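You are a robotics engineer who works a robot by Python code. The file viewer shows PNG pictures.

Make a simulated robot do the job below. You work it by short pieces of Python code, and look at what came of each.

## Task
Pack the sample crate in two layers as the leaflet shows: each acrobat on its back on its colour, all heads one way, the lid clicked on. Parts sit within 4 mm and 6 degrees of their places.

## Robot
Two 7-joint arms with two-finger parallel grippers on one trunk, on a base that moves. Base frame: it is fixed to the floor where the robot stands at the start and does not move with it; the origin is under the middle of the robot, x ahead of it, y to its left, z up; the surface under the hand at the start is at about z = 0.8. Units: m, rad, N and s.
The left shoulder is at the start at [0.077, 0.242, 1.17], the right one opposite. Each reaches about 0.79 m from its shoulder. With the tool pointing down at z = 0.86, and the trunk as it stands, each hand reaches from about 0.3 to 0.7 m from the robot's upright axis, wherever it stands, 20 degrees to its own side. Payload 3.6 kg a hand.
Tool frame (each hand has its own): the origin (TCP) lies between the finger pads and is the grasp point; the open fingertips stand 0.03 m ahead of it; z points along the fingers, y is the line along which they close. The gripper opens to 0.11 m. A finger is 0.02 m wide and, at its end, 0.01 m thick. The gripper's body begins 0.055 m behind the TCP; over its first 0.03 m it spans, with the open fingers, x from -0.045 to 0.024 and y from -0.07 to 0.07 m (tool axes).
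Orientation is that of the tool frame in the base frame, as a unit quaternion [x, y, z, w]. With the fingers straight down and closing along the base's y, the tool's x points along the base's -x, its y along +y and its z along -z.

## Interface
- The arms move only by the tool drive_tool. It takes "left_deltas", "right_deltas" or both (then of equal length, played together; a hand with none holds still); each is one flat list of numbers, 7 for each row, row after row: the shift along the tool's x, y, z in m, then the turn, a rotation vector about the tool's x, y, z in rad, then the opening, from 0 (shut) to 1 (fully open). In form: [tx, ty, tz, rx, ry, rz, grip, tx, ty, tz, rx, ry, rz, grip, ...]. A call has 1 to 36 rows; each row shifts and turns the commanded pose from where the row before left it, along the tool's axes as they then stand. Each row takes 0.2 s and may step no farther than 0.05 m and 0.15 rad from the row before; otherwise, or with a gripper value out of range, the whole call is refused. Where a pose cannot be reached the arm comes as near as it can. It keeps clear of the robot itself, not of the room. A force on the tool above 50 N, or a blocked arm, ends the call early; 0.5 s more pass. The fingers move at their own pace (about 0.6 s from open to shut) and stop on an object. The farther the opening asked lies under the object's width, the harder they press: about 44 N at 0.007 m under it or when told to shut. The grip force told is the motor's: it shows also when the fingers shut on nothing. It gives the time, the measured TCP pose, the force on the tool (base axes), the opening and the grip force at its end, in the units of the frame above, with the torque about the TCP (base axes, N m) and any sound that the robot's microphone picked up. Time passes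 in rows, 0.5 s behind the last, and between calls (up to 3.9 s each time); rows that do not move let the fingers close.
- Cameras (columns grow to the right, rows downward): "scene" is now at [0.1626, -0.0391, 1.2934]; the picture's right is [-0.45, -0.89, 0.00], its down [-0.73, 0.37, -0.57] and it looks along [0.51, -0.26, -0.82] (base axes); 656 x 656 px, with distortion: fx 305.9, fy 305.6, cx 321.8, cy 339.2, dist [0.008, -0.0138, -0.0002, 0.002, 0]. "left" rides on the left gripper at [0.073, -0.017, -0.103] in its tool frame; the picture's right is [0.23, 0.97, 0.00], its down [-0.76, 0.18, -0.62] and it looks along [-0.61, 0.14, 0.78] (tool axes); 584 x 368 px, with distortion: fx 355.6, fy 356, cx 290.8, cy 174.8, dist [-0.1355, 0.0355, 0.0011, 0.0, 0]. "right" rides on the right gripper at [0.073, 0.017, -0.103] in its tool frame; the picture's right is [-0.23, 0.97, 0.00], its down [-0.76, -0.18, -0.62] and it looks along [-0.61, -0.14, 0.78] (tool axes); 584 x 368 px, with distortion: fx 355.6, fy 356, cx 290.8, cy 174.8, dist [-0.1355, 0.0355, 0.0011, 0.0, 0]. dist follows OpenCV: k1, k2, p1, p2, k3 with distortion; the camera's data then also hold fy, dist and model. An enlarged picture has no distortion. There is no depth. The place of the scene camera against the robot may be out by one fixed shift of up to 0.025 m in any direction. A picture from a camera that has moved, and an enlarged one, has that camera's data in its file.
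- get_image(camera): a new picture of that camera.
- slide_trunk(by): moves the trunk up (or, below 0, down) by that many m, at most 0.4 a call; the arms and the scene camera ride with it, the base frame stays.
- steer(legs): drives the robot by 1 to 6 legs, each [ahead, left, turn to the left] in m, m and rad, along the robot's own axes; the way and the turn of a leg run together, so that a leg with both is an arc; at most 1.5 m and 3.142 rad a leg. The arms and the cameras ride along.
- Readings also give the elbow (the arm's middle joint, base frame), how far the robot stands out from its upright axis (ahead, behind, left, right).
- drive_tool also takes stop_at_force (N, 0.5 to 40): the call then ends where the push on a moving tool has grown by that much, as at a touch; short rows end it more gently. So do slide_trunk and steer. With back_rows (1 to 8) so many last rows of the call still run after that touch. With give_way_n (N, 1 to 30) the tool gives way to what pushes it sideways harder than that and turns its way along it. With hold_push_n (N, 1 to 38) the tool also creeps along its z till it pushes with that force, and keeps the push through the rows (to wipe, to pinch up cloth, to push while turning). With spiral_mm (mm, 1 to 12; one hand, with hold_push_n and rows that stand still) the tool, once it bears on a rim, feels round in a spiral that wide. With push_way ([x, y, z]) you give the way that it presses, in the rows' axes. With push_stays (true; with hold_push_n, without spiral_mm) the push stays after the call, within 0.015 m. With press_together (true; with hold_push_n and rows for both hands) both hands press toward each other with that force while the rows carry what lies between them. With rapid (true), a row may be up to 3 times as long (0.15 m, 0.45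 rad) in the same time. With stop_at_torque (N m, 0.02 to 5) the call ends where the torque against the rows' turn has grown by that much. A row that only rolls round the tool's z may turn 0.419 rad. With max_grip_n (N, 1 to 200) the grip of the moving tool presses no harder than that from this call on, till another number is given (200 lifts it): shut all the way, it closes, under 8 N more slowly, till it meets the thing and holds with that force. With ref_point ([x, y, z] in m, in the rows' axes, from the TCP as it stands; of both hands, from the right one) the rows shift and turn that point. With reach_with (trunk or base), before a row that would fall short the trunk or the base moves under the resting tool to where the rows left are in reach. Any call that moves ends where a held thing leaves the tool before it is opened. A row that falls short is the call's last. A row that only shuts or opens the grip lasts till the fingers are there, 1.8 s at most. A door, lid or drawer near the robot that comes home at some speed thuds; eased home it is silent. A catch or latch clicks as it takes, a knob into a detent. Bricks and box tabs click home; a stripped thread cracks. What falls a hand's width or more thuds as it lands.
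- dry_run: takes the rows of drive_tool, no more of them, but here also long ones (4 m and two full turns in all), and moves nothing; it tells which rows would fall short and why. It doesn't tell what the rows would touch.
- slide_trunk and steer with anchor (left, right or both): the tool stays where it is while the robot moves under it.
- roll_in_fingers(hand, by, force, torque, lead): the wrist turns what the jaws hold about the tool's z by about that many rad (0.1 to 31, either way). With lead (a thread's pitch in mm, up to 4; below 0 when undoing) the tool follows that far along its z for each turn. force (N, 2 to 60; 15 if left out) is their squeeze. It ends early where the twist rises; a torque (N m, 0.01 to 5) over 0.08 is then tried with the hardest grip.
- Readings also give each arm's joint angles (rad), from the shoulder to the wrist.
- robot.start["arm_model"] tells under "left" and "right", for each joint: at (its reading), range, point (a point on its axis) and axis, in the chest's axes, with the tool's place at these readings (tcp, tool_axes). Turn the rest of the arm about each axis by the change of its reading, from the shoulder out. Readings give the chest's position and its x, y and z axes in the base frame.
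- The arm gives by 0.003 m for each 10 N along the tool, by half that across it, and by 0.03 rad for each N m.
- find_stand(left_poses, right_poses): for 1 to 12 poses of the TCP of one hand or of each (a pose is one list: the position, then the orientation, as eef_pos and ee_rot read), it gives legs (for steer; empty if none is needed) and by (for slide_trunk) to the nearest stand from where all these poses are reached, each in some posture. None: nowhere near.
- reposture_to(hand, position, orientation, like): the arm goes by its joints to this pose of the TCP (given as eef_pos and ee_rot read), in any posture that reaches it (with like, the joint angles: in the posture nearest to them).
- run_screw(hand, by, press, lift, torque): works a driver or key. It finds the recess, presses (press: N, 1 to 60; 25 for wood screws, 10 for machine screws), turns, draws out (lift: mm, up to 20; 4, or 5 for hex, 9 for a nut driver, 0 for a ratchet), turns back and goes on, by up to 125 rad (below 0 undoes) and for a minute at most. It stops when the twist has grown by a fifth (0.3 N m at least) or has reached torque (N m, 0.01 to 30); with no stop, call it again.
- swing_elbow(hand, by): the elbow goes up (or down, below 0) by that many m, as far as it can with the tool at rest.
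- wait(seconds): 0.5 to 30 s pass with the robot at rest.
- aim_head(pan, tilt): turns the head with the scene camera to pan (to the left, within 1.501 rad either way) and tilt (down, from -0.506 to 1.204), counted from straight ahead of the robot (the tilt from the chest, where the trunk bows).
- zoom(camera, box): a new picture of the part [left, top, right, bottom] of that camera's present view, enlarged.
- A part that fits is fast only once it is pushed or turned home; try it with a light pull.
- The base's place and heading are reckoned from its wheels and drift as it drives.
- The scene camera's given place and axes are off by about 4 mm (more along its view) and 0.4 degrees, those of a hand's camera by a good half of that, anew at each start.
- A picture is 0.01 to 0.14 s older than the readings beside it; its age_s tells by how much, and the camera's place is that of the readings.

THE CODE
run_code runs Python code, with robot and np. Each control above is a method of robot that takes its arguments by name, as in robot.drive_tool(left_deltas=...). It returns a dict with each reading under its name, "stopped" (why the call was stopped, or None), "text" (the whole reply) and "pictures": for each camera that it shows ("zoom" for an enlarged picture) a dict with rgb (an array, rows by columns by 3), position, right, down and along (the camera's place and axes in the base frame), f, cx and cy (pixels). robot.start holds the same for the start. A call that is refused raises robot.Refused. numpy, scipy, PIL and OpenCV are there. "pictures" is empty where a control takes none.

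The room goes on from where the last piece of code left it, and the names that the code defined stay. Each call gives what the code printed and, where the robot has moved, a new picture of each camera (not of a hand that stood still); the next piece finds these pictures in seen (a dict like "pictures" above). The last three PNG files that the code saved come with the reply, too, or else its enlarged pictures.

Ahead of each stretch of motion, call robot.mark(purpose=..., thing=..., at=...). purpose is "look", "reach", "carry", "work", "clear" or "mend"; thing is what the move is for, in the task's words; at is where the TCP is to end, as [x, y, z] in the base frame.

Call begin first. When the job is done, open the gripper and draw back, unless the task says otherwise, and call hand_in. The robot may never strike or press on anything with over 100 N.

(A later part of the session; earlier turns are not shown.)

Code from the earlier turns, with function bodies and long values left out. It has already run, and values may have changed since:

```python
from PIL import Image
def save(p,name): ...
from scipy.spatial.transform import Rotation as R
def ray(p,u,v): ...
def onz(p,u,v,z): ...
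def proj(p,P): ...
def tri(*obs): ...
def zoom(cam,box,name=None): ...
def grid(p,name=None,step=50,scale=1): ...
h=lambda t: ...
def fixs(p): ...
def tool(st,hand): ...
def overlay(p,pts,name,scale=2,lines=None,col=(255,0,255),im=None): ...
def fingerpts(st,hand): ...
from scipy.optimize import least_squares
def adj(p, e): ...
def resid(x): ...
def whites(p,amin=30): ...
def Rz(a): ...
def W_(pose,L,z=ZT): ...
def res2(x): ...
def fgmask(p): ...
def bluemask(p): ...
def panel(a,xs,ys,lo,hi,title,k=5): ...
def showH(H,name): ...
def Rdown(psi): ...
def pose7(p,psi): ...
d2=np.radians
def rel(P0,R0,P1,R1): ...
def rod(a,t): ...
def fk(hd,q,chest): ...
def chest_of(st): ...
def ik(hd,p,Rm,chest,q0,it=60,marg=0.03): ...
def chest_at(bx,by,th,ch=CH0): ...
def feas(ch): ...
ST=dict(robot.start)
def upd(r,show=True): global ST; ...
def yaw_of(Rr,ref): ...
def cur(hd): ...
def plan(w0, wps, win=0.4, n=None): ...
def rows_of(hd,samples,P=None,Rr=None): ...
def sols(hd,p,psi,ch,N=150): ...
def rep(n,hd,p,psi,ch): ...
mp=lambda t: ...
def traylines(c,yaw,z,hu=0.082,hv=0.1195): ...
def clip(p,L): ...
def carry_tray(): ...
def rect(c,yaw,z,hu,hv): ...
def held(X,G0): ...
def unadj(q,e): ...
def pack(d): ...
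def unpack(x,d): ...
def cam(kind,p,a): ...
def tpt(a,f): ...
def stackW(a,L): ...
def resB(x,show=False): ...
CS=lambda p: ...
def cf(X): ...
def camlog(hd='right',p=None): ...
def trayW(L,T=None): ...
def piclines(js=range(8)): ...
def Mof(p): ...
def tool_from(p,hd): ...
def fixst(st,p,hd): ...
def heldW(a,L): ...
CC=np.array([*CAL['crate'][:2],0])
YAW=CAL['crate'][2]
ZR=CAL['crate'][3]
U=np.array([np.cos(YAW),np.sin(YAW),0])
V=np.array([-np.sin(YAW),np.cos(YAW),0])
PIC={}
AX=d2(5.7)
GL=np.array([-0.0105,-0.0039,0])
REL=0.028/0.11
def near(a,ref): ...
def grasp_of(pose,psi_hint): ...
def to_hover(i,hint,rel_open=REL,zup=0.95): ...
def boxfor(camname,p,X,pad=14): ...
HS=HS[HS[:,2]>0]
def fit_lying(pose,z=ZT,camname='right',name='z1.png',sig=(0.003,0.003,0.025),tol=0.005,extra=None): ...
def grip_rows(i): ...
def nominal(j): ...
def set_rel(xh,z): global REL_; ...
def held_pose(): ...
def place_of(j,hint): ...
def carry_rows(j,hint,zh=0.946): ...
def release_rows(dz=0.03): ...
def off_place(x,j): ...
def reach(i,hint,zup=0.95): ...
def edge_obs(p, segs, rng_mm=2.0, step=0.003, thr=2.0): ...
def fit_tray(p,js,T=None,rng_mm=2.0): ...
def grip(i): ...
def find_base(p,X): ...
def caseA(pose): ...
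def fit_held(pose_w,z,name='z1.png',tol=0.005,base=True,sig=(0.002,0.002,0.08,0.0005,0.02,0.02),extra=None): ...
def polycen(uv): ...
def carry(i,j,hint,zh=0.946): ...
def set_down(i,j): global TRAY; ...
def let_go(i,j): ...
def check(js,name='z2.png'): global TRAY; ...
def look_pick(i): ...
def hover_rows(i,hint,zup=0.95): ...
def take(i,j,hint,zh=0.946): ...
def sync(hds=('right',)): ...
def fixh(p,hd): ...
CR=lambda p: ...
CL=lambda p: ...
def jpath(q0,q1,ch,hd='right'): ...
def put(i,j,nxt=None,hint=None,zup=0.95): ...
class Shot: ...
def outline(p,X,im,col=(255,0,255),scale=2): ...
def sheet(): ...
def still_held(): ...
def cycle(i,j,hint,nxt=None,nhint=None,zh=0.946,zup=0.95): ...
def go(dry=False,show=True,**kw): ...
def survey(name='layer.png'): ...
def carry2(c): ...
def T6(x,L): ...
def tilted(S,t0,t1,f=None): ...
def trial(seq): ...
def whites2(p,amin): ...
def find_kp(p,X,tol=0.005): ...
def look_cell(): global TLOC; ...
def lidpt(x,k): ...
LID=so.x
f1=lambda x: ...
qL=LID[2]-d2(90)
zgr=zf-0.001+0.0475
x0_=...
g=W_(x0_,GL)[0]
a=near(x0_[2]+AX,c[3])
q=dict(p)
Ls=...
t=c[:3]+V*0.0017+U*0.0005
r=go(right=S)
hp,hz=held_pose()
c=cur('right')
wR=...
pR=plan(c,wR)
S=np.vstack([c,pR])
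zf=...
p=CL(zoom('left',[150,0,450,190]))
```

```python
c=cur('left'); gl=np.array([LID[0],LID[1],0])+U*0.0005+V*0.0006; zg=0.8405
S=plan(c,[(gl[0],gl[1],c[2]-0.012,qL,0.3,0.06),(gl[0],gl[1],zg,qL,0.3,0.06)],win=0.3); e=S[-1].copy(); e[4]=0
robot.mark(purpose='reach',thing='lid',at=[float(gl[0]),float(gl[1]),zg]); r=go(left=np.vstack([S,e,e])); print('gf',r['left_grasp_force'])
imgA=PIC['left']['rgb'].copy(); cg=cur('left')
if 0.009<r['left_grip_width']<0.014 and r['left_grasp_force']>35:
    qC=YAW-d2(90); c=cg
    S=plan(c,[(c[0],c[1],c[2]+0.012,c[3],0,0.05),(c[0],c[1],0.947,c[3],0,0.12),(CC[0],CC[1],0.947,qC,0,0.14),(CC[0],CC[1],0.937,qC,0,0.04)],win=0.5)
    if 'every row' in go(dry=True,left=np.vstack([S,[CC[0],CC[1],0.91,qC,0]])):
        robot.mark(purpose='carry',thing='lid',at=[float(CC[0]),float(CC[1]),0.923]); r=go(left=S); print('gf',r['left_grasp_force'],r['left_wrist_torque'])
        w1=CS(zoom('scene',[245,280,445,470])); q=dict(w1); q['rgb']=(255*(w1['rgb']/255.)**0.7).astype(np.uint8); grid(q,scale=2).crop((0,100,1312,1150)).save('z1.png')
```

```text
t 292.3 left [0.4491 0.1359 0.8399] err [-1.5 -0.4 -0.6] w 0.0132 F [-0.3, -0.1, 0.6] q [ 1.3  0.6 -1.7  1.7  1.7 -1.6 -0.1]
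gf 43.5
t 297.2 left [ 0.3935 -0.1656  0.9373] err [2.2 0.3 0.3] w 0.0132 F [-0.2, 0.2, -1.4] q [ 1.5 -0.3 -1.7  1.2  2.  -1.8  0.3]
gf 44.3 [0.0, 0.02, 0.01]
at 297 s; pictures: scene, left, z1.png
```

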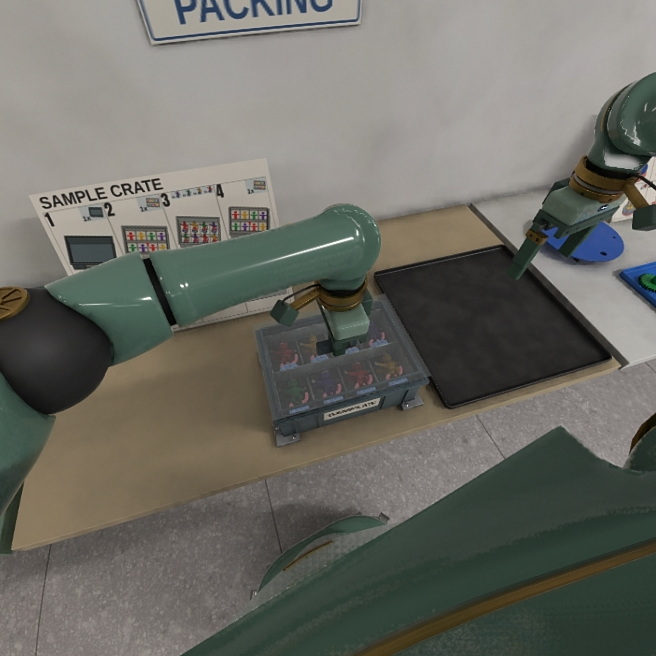

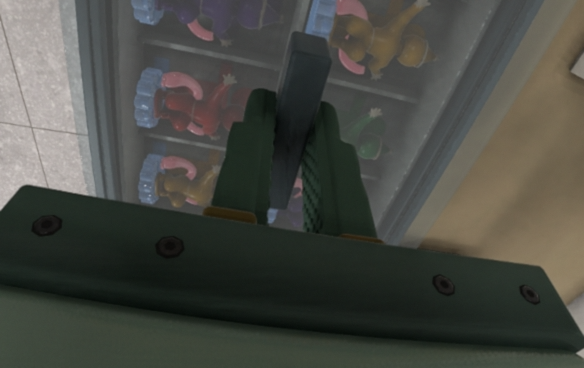

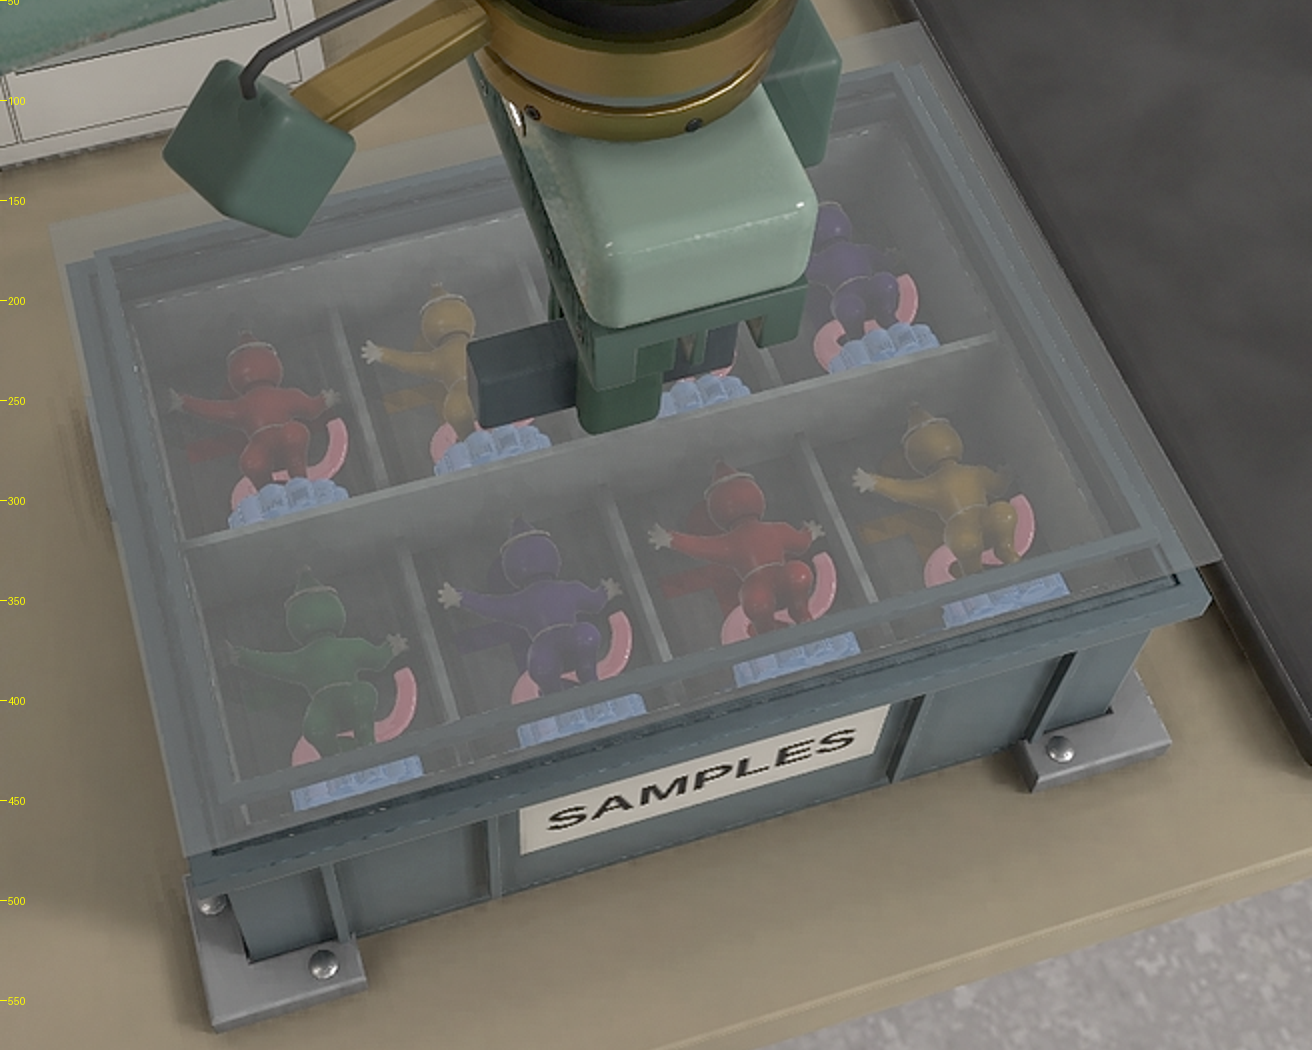

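```python
cs=[(1,1),(1,-1),(-1,-1),(-1,1)]
lp=[(49,328),(918,121),(1221,659),(183,956)]; cp=[(66,366),(921,165),(1212,702),(194,992)]
zl=cur('left')[2]-cg[2]+0.808
Xl=cf(np.array([onz(w1,*h(t),zl) for t in lp])); Xc=cf(np.array([onz(w1,*h(t),ZR) for t in cp])); print(zl);print(Xl,Xl.mean(0));print(Xc,Xc.mean(0))
b0=CS(robot.get_image(camera='scene')['pictures']['scene']); ims=[]; ZC=[]
for a,b in cs:
    X=CC+U*a*0.0937+V*b*0.1308+[0,0,0.897]; u,v=proj(b0,X)[0]; p=CS(zoom('scene',[u-20,v-20,u+20,v+20])); ZC.append(p)
    q=dict(p); g=p['rgb'].astype(float); lo,hi=np.percentile(g,1),np.percentile(g,99.5); q['rgb']=np.clip((g-lo)/(hi-lo)*255,0,255).astype(np.uint8)
    im=overlay(q,np.array([CC+U*a*0.0937+V*b*0.1308+[0,0,z] for z in (ZR,zl)]),None,scale=1); ims.append(np.array(im))
Image.fromarray(np.vstack([np.hstack(ims[:2]),np.hstack(ims[:1:-1])])).save('z1.png')
```

```text
0.9054636854748747
[[ 0.0939  0.1319  0.9055]
 [ 0.0963 -0.1282  0.9055]
 [-0.0912 -0.1294  0.9055]
 [-0.0925  0.1307  0.9055]] [0.0016 0.0013 0.9055]
[[ 0.0931  0.1306  0.8881]
 [ 0.0935 -0.1309  0.8881]
 [-0.0947 -0.1304  0.8881]
 [-0.095   0.131   0.8881]] [-0.0008  0.0001  0.8881]
at 297 s; pictures: z1.png
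```

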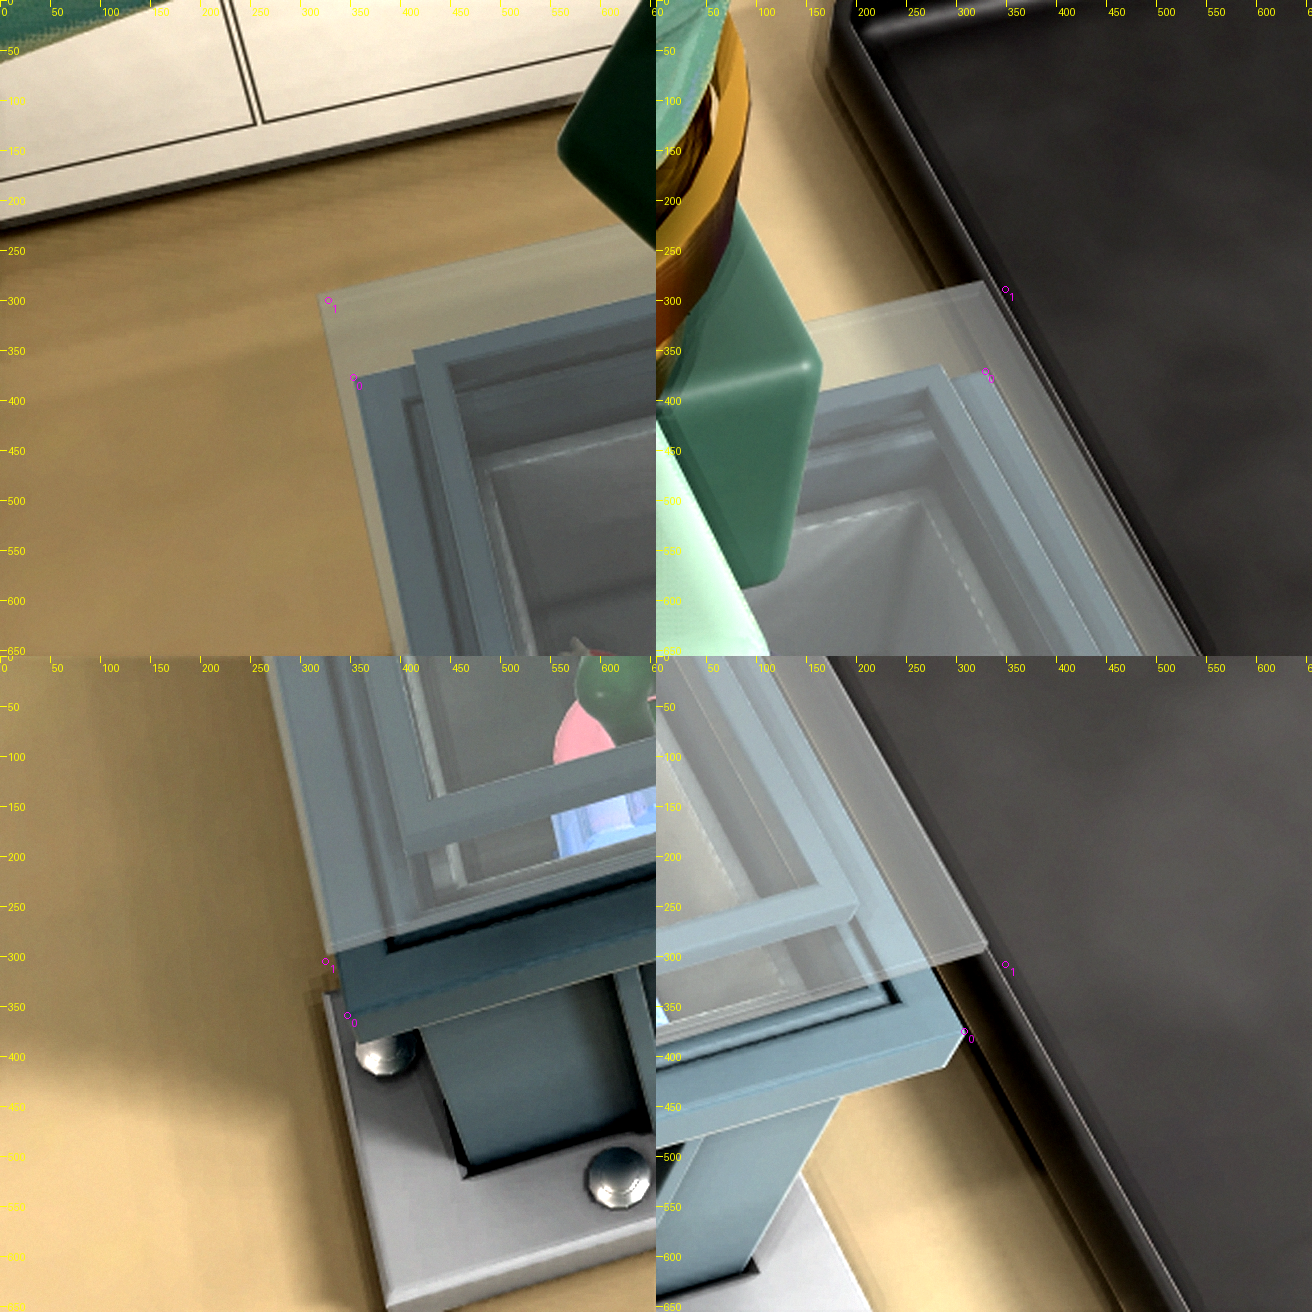

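```python
lp=[(317,295),(327,280),(331,286),(326,291)]; cp=[(355,378),(331,370),(309,379),(347,362)]
def rfit(pts,z,hu,hv,sz,st):
    f=lambda x:np.concatenate([proj(p,R.from_euler('ZYX',[YAW+x[3],x[4],x[5]]).apply([a*hu,b*hv,0])+CC+U*x[0]+V*x[1]+[0,0,z+x[2]])[0]-t for p,(a,b),t in zip(ZC,cs,np.array(pts)-0.5)]+[[x[2]/sz*2,x[4]/st*2,x[5]/st*2]])
    so=least_squares(f,np.zeros(6),x_scale=0.001); print((so.x[:3]*1000).round(2),np.degrees(so.x[3:]).round(2),so.fun.round(1)); return so.x
xc=rfit(cp,ZR,0.0937,0.1308,0.0003,0.002); xl=rfit(lp,zl,0.0936,0.1305,0.001,0.006); xl2=rfit(lp,zl,0.0937,0.1308,0.001,0.006)
P,Rr=tool(ST,'left'); print(cf(P),(Rr*Rdown(qC).inv()).as_euler('ZYX',degrees=True))
Image.new('RGB',(8,8)).save('sheet.png')
```

```text
[-0.26  0.02  0.06] [-0.06 -0.07 -0.05] [-1.1  0.3  0.4  1.8  0.3 -0.7  0.4 -0.9  0.4 -1.2 -1. ]
[ 2.41  0.76 -0.32] [0.47 0.06 0.22] [ 0.5  0.1 -0.3 -0.5  0.2  0.1 -0.4  0.2 -0.6  0.3  1.3]
[ 2.86  0.56 -1.08] [0.49 0.01 0.27] [-0.2  0.1  0.2 -0.4  0.5 -0.1 -0.5  0.1 -2.2  0.   1.6]
[[0.0021 0.0007 0.9373]] [0.3198 0.0225 0.2164]
at 297 s; pictures: sheet.png
```

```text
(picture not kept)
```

```python
c=cur('left'); t=c.copy(); t[:3]-=U*0.0026+V*0.00065; t[3]-=d2(0.53); z0=c[2]
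S=[(*t[:2],z0-0.004,t[3],0),(*t[:2],z0-0.008,t[3],0),(*t[:2],z0-0.013,t[3],0),(*t[:2],z0-0.018,t[3],0)]
robot.mark(purpose='carry',thing='lid',at=[float(t[0]),float(t[1]),float(z0-0.0142)]); r=go(left=S,stop_at_force=6)
print('down mm',((z0-cur('left')[2])*1000).round(1),r['left_wrist_torque'],cf(cur('left')[:3]),np.degrees(cur('left')[3]-qC))
def corners(zl,name='z1.png'):
    global ZC
    b0=CS(robot.get_image(camera='scene')['pictures']['scene']); ims=[]; ZC=[]
    for a,b in cs:
        X=CC+U*a*0.0937+V*b*0.1308+[0,0,0.889]; u,v=proj(b0,X)[0]; p=CS(zoom('scene',[u-20,v-20,u+20,v+20])); ZC.append(p)
        q=dict(p); g=p['rgb'].astype(float); lo,hi=np.percentile(g,1),np.percentile(g,99.5); q['rgb']=np.clip((g-lo)/(hi-lo)*255,0,255).astype(np.uint8)
        im=overlay(q,np.array([CC+U*a*0.0937+V*b*0.1308+[0,0,z] for z in (ZR,zl)]),None,scale=1); ims.append(np.array(im)[128:528,128:528])
    Image.fromarray(np.vstack([np.hstack(ims[:2]),np.hstack(ims[:1:-1])])).save(name)
corners(cur('left')[2]-cg[2]+0.8078)
```

```text
t 298.7 left [ 0.3905 -0.1671  0.9253] err [-0.4 -1.3  6. ] w 0.0132 F [0.3, -0.3, 0.3] q [ 1.5 -0.3 -1.7  1.2  2.  -1.7  0.3] stopped in row 4 (left hand): the force on the tool changed by as much as was asked; the commanded pose now lies on the row's line, as far along as the tool got
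down mm 12.0 [-0.07, 0.02, 0.03] [[-0.0006 -0.0013  0.9253]] -0.1085171518066861
at 299 s; pictures: scene, left, z1.png
```

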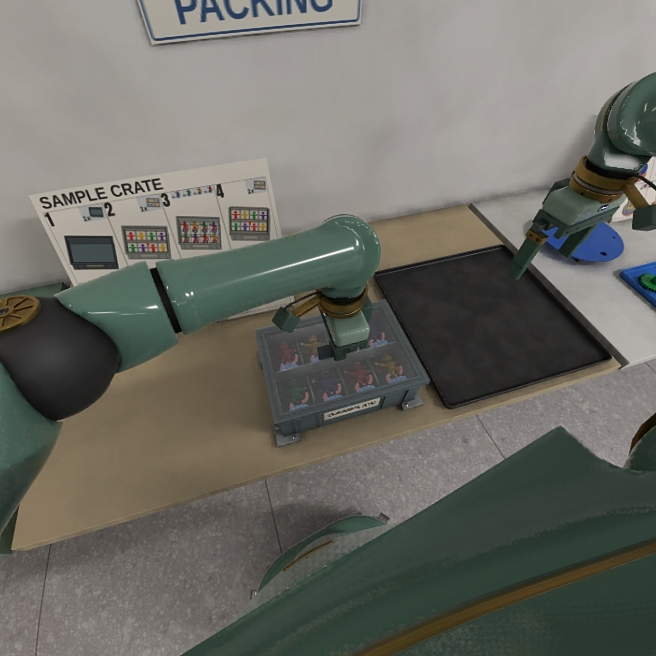

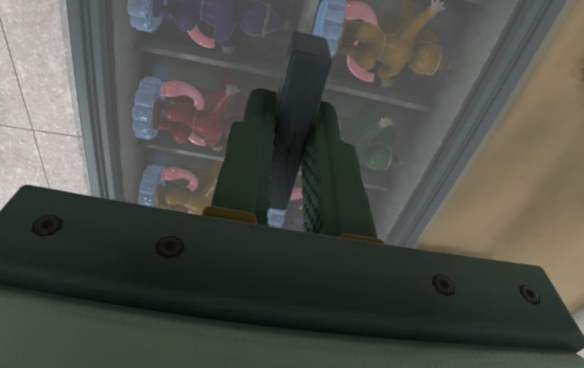

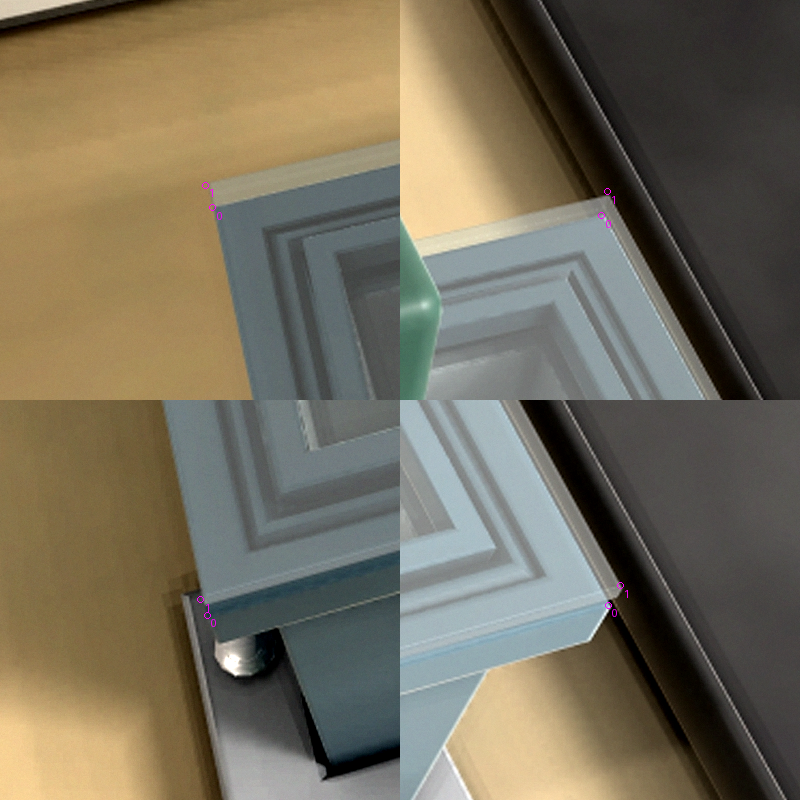

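```python
c=cur('left'); z1=c[2]
robot.mark(purpose='work',thing='lid',at=[float(c[0]),float(c[1]),float(z1-0.003)])
r=robot.drive_tool(left_deltas=[0.,0,0,0,0,0,0]*7,hold_push_n=25); upd(r,show=False); sync(('left',))
print('\n'.join(l for l in r['text'].split('\n') if not l.startswith(('right','chest','head','trunk','robot','stands'))))
print('down mm',((z1-cur('left')[2])*1000).round(1))
corners(0.891)
```

```text
time_s: 300.2
left_eef_pos: [0.3918, -0.1663, 0.9228]
left_ee_rot: [0.768, 0.641, -0.001, 0.002]
left_wrist_force: [-0.2, 4.0, 23.5]
left_mean force: [0.04, 2.45, 18.58]
left_wrist_torque: [-0.14, -0.03, -0.03]
left_grip_width: 0.0132
left_grasp_force: 44.0
left_joint angles: [1.48, -0.321, -1.696, 1.154, 1.941, -1.724, 0.274]
left_elbow: [0.3434, 0.1184, 1.1534]
left joints allow a turn about the tool's z of: [3.316, -2.793]
heard: snap
down mm 2.3
at 300 s; pictures: scene, z1.png
```

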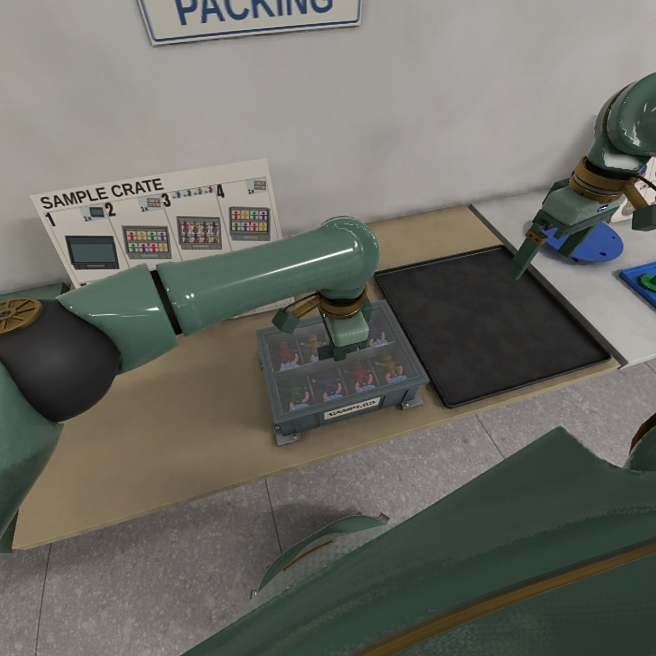

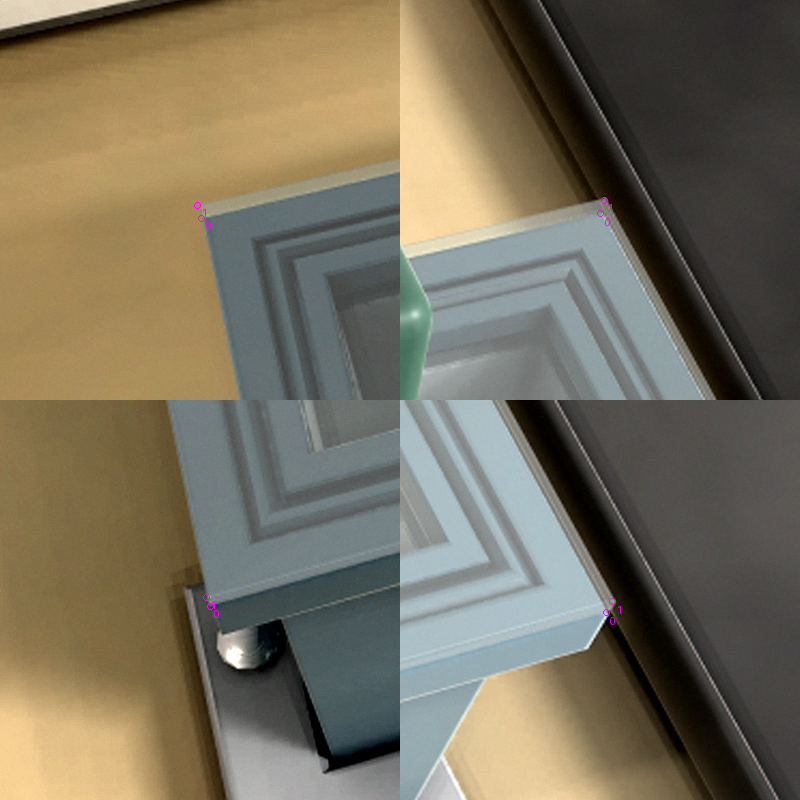

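```python
r=robot.wait(seconds=0.5); upd(r,show=False); sync(('left',)); print(r['left_wrist_force'],r.get('left_mean force'),r['left_eef_pos'],r['left_wrist_torque'])
Image.new('RGB',(8,8)).save('sheet.png')
```

```text
[0.1, 3.9, 23.0] [-0.52, 4.03, 23.33] [0.3918, -0.1663, 0.9228] [-0.16, -0.07, -0.05]
at 301 s; pictures: scene, sheet.png
```

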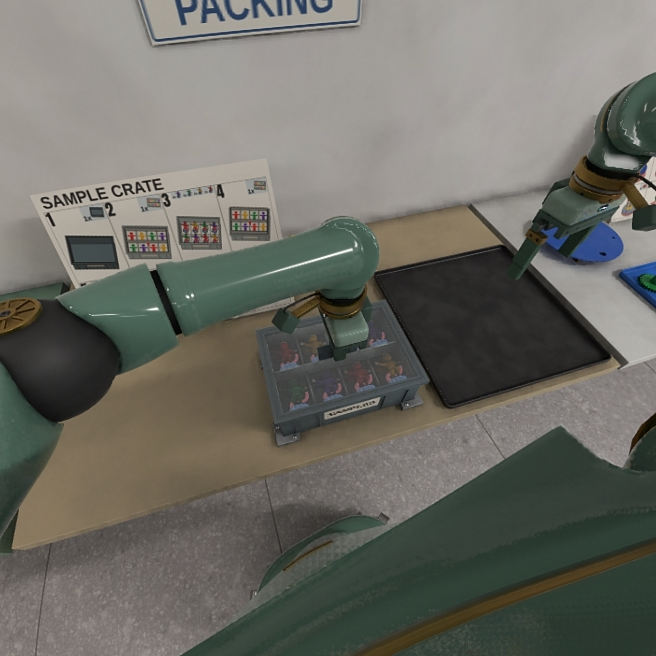

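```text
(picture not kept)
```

```python
robot.mark(purpose='work',thing='lid',at=[0.3915,-0.166,0.9235])
F0=23.3; tot=0; zs=cur('left')[2]; d=0.005; k=3.3
for it in range(4):
    r=robot.drive_tool(left_deltas=[0.,0,-d/2,0,0,0,0]*2+[0.,0,0,0,0,0,0]*2); upd(r,show=False); sync(('left',)); tot+=d
    Fz=r.get('left_mean force',r['left_wrist_force'])[2]
    print('back %.1f mm'%(tot*1000),r['left_wrist_force'],r.get('left_mean force'),'rise mm',((cur('left')[2]-zs)*1000).round(1),[l for l in r['text'].split('\n') if l.startswith(('heard','stopped'))])
    if it==0: k=max(2.5,(F0-Fz)/(tot*1000))
    if Fz<-3.3 or cur('left')[2]-zs>0.0025: break
    d=min(0.004,(Fz+4.2)/k/1000)
corners(0.891)
```

```text
back 5.0 mm [0.6, 0.1, 6.6] [-1.35, 1.75, 8.82] rise mm 0.0 []
back 9.0 mm [-1.4, -1.9, -0.7] [-2.52, -1.35, 0.05] rise mm 0.0 []
back 10.5 mm [-3.3, 1.4, -5.8] [-1.76, 0.24, -4.86] rise mm 0.0 []
at 303 s; pictures: scene, z1.png
```

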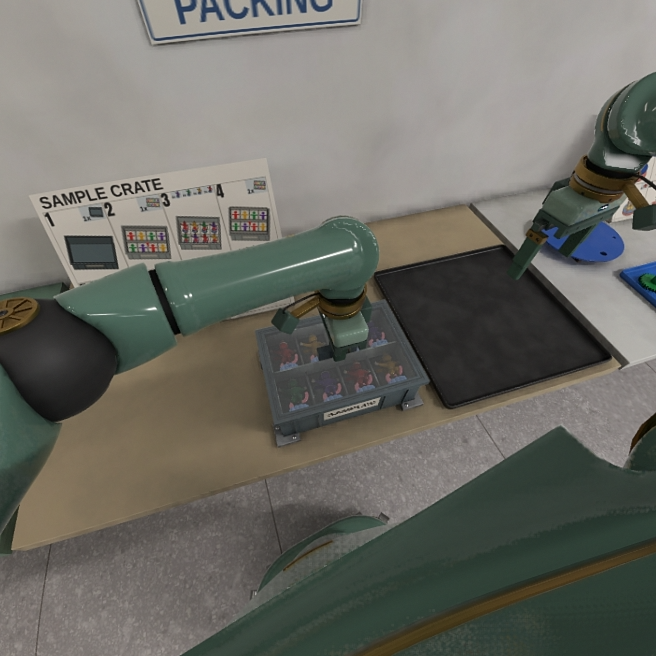

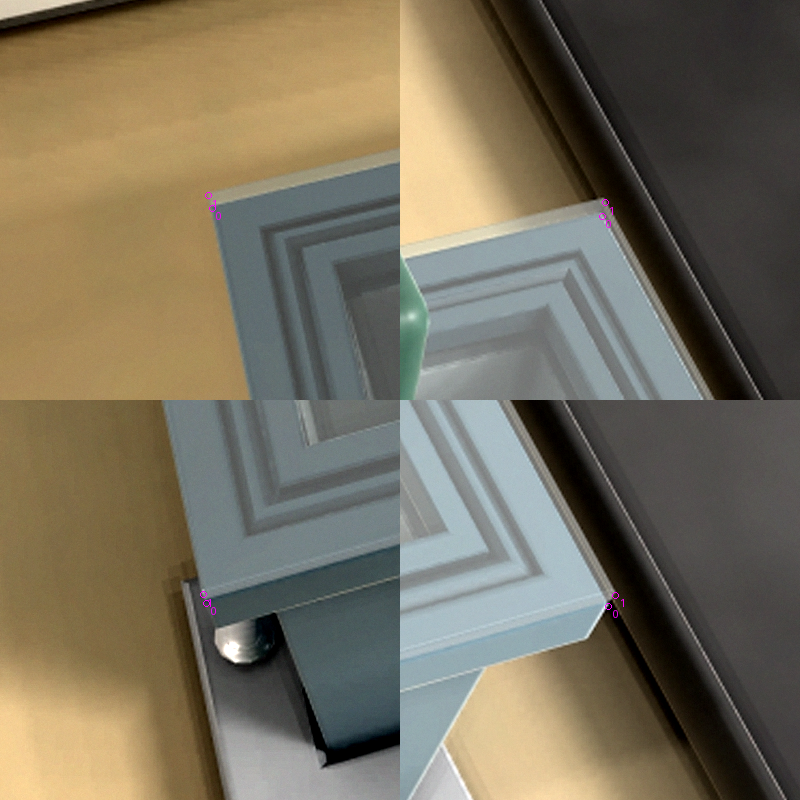

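```python
c=cur('left'); c[4]=0.3
P_=plan(c,[(c[0],c[1],0.985,c[3],0.3,0.12),(0.40,0.05,1.03,c[3],0.3),(0.41,0.24,1.05,c[3],0.3)]); P_[3:,4]=1.0
S=np.vstack([c,P_])
if 'every row' in go(dry=True,left=S):
    robot.mark(purpose='clear',thing='lid',at=[0.41,0.24,1.05]); r=go(left=S)
    corners(0.891,'z2.png'); survey('z1.png')
```

```text
t 307.2 left [0.411  0.2396 1.0523] err [ 1.  -0.4  2.3] w 0.11 F [0.0, -0.3, 0.3] q [ 1.7  1.  -1.6  2.1  2.3 -2.   0. ]
   kp2 1.0mm  shift mm [-0.6  0.9] turn -0.1 res mm [ 0.   -0.01]
  cell 0 off place (u,v) mm [-0.8  0.8] deg -0.1
    shift mm [0. 0.] turn 0.0 res mm []
  cell 1 off place (u,v) mm [0. 0.] deg 0.0
   kp1 0.9mm  shift mm [-0.8 -0.5] turn 0.1 res mm [-0. -0.]
  cell 2 off place (u,v) mm [-0.7 -0.6] deg 0.1
   kp1 0.4mm  shift mm [0.  0.4] turn 0.0 res mm [ 0. -0.]
  cell 3 off place (u,v) mm [-0.   0.4] deg 0.0
    shift mm [0. 0.] turn 0.0 res mm []
  cell 4 off place (u,v) mm [0. 0.] deg 0.0
   kp1 0.7mm  shift mm [-0.7  0. ] turn 0.1 res mm [-0. -0.]
  cell 5 off place (u,v) mm [-0.7 -0.1] deg 0.1
   kp1 1.1mm kp2 0.7mm  shift mm [-0.3 -0.1] turn -0.9 res mm [-0.75  0.2   0.76 -0.24]
  cell 6 off place (u,v) mm [-0.2 -0.1] deg -0.9
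   kp1 1.3mm  shift mm [ 0.2 -1.3] turn -0.2 res mm [-0.01  0.01]
  cell 7 off place (u,v) mm [ 0.4 -1.3] deg -0.2
at 307 s; pictures: scene, left, z2.png, z1.png
```

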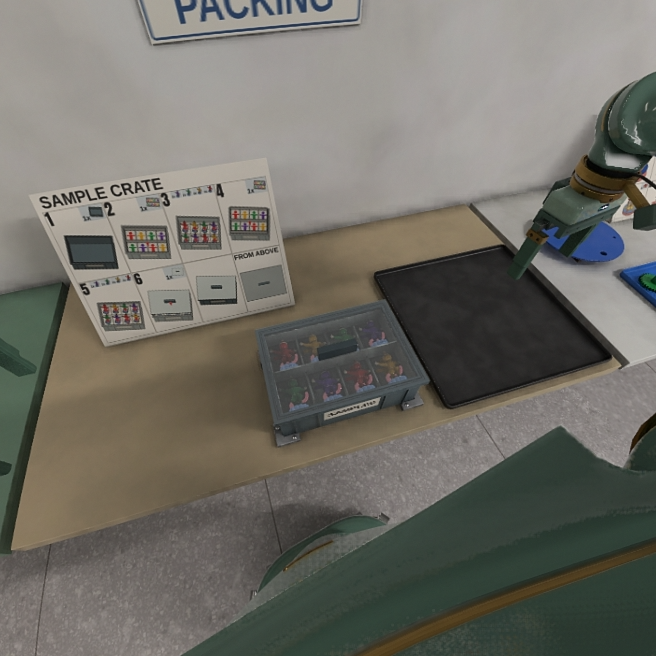

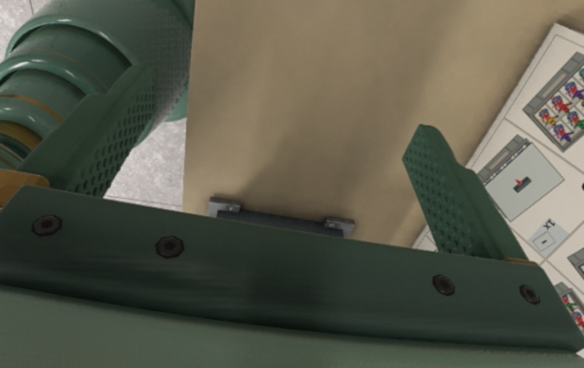

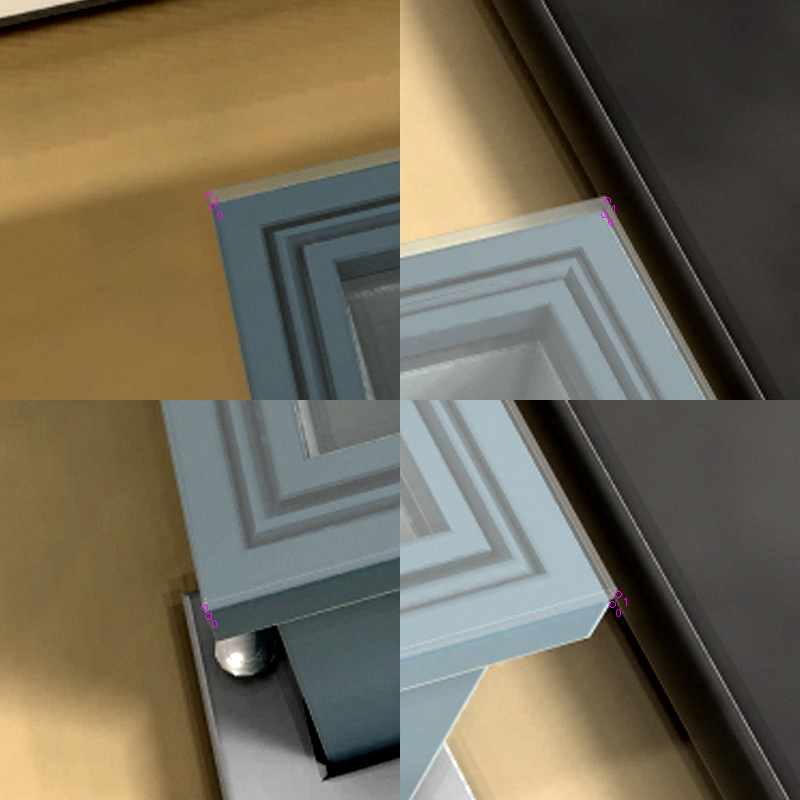

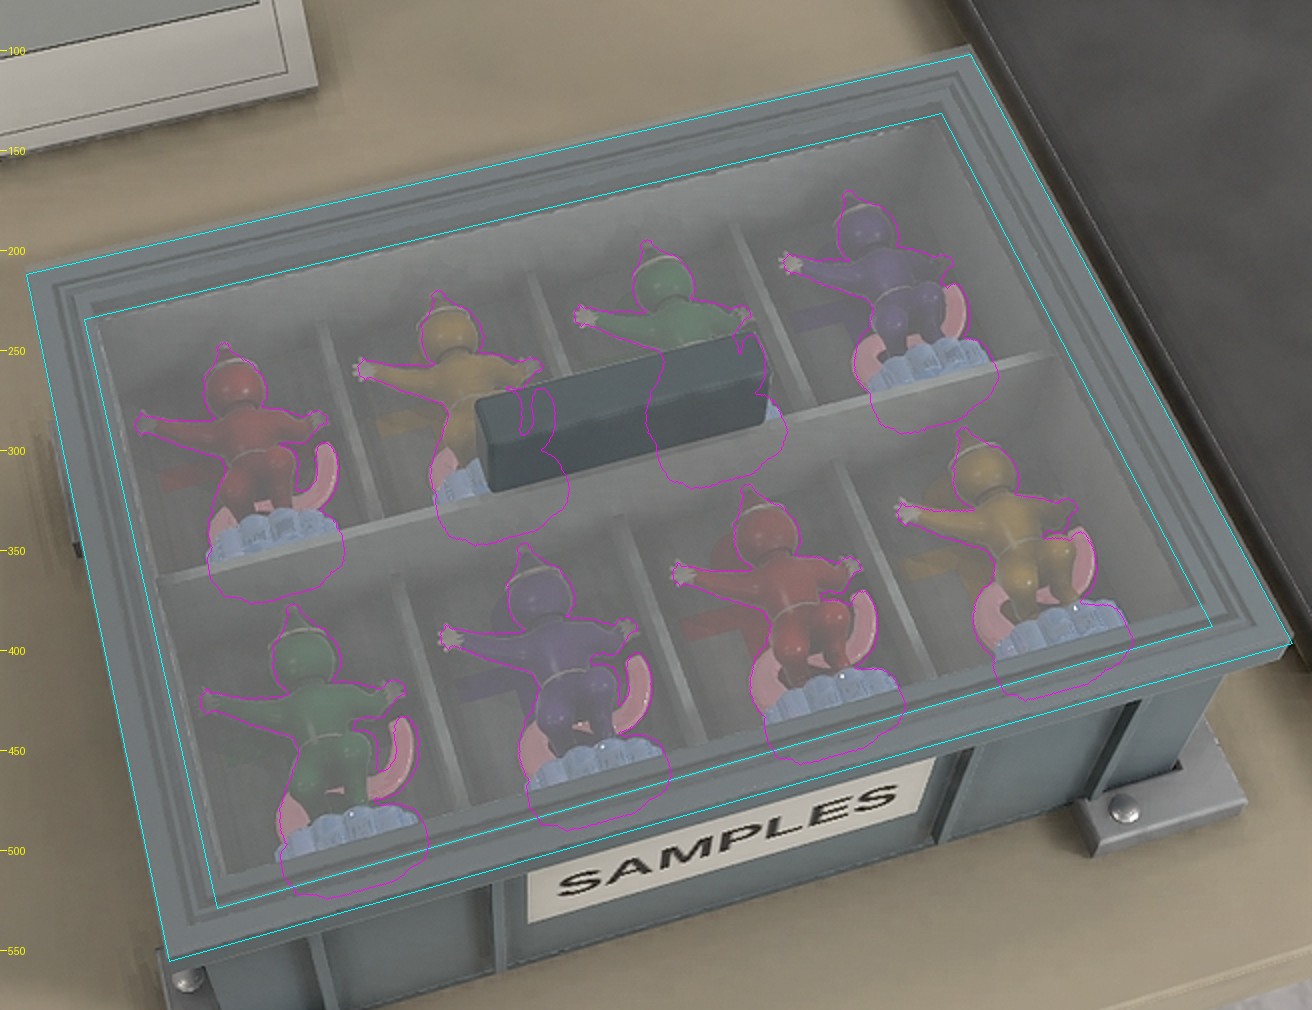

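Request:
hand_in()

```text
Handed in.
```

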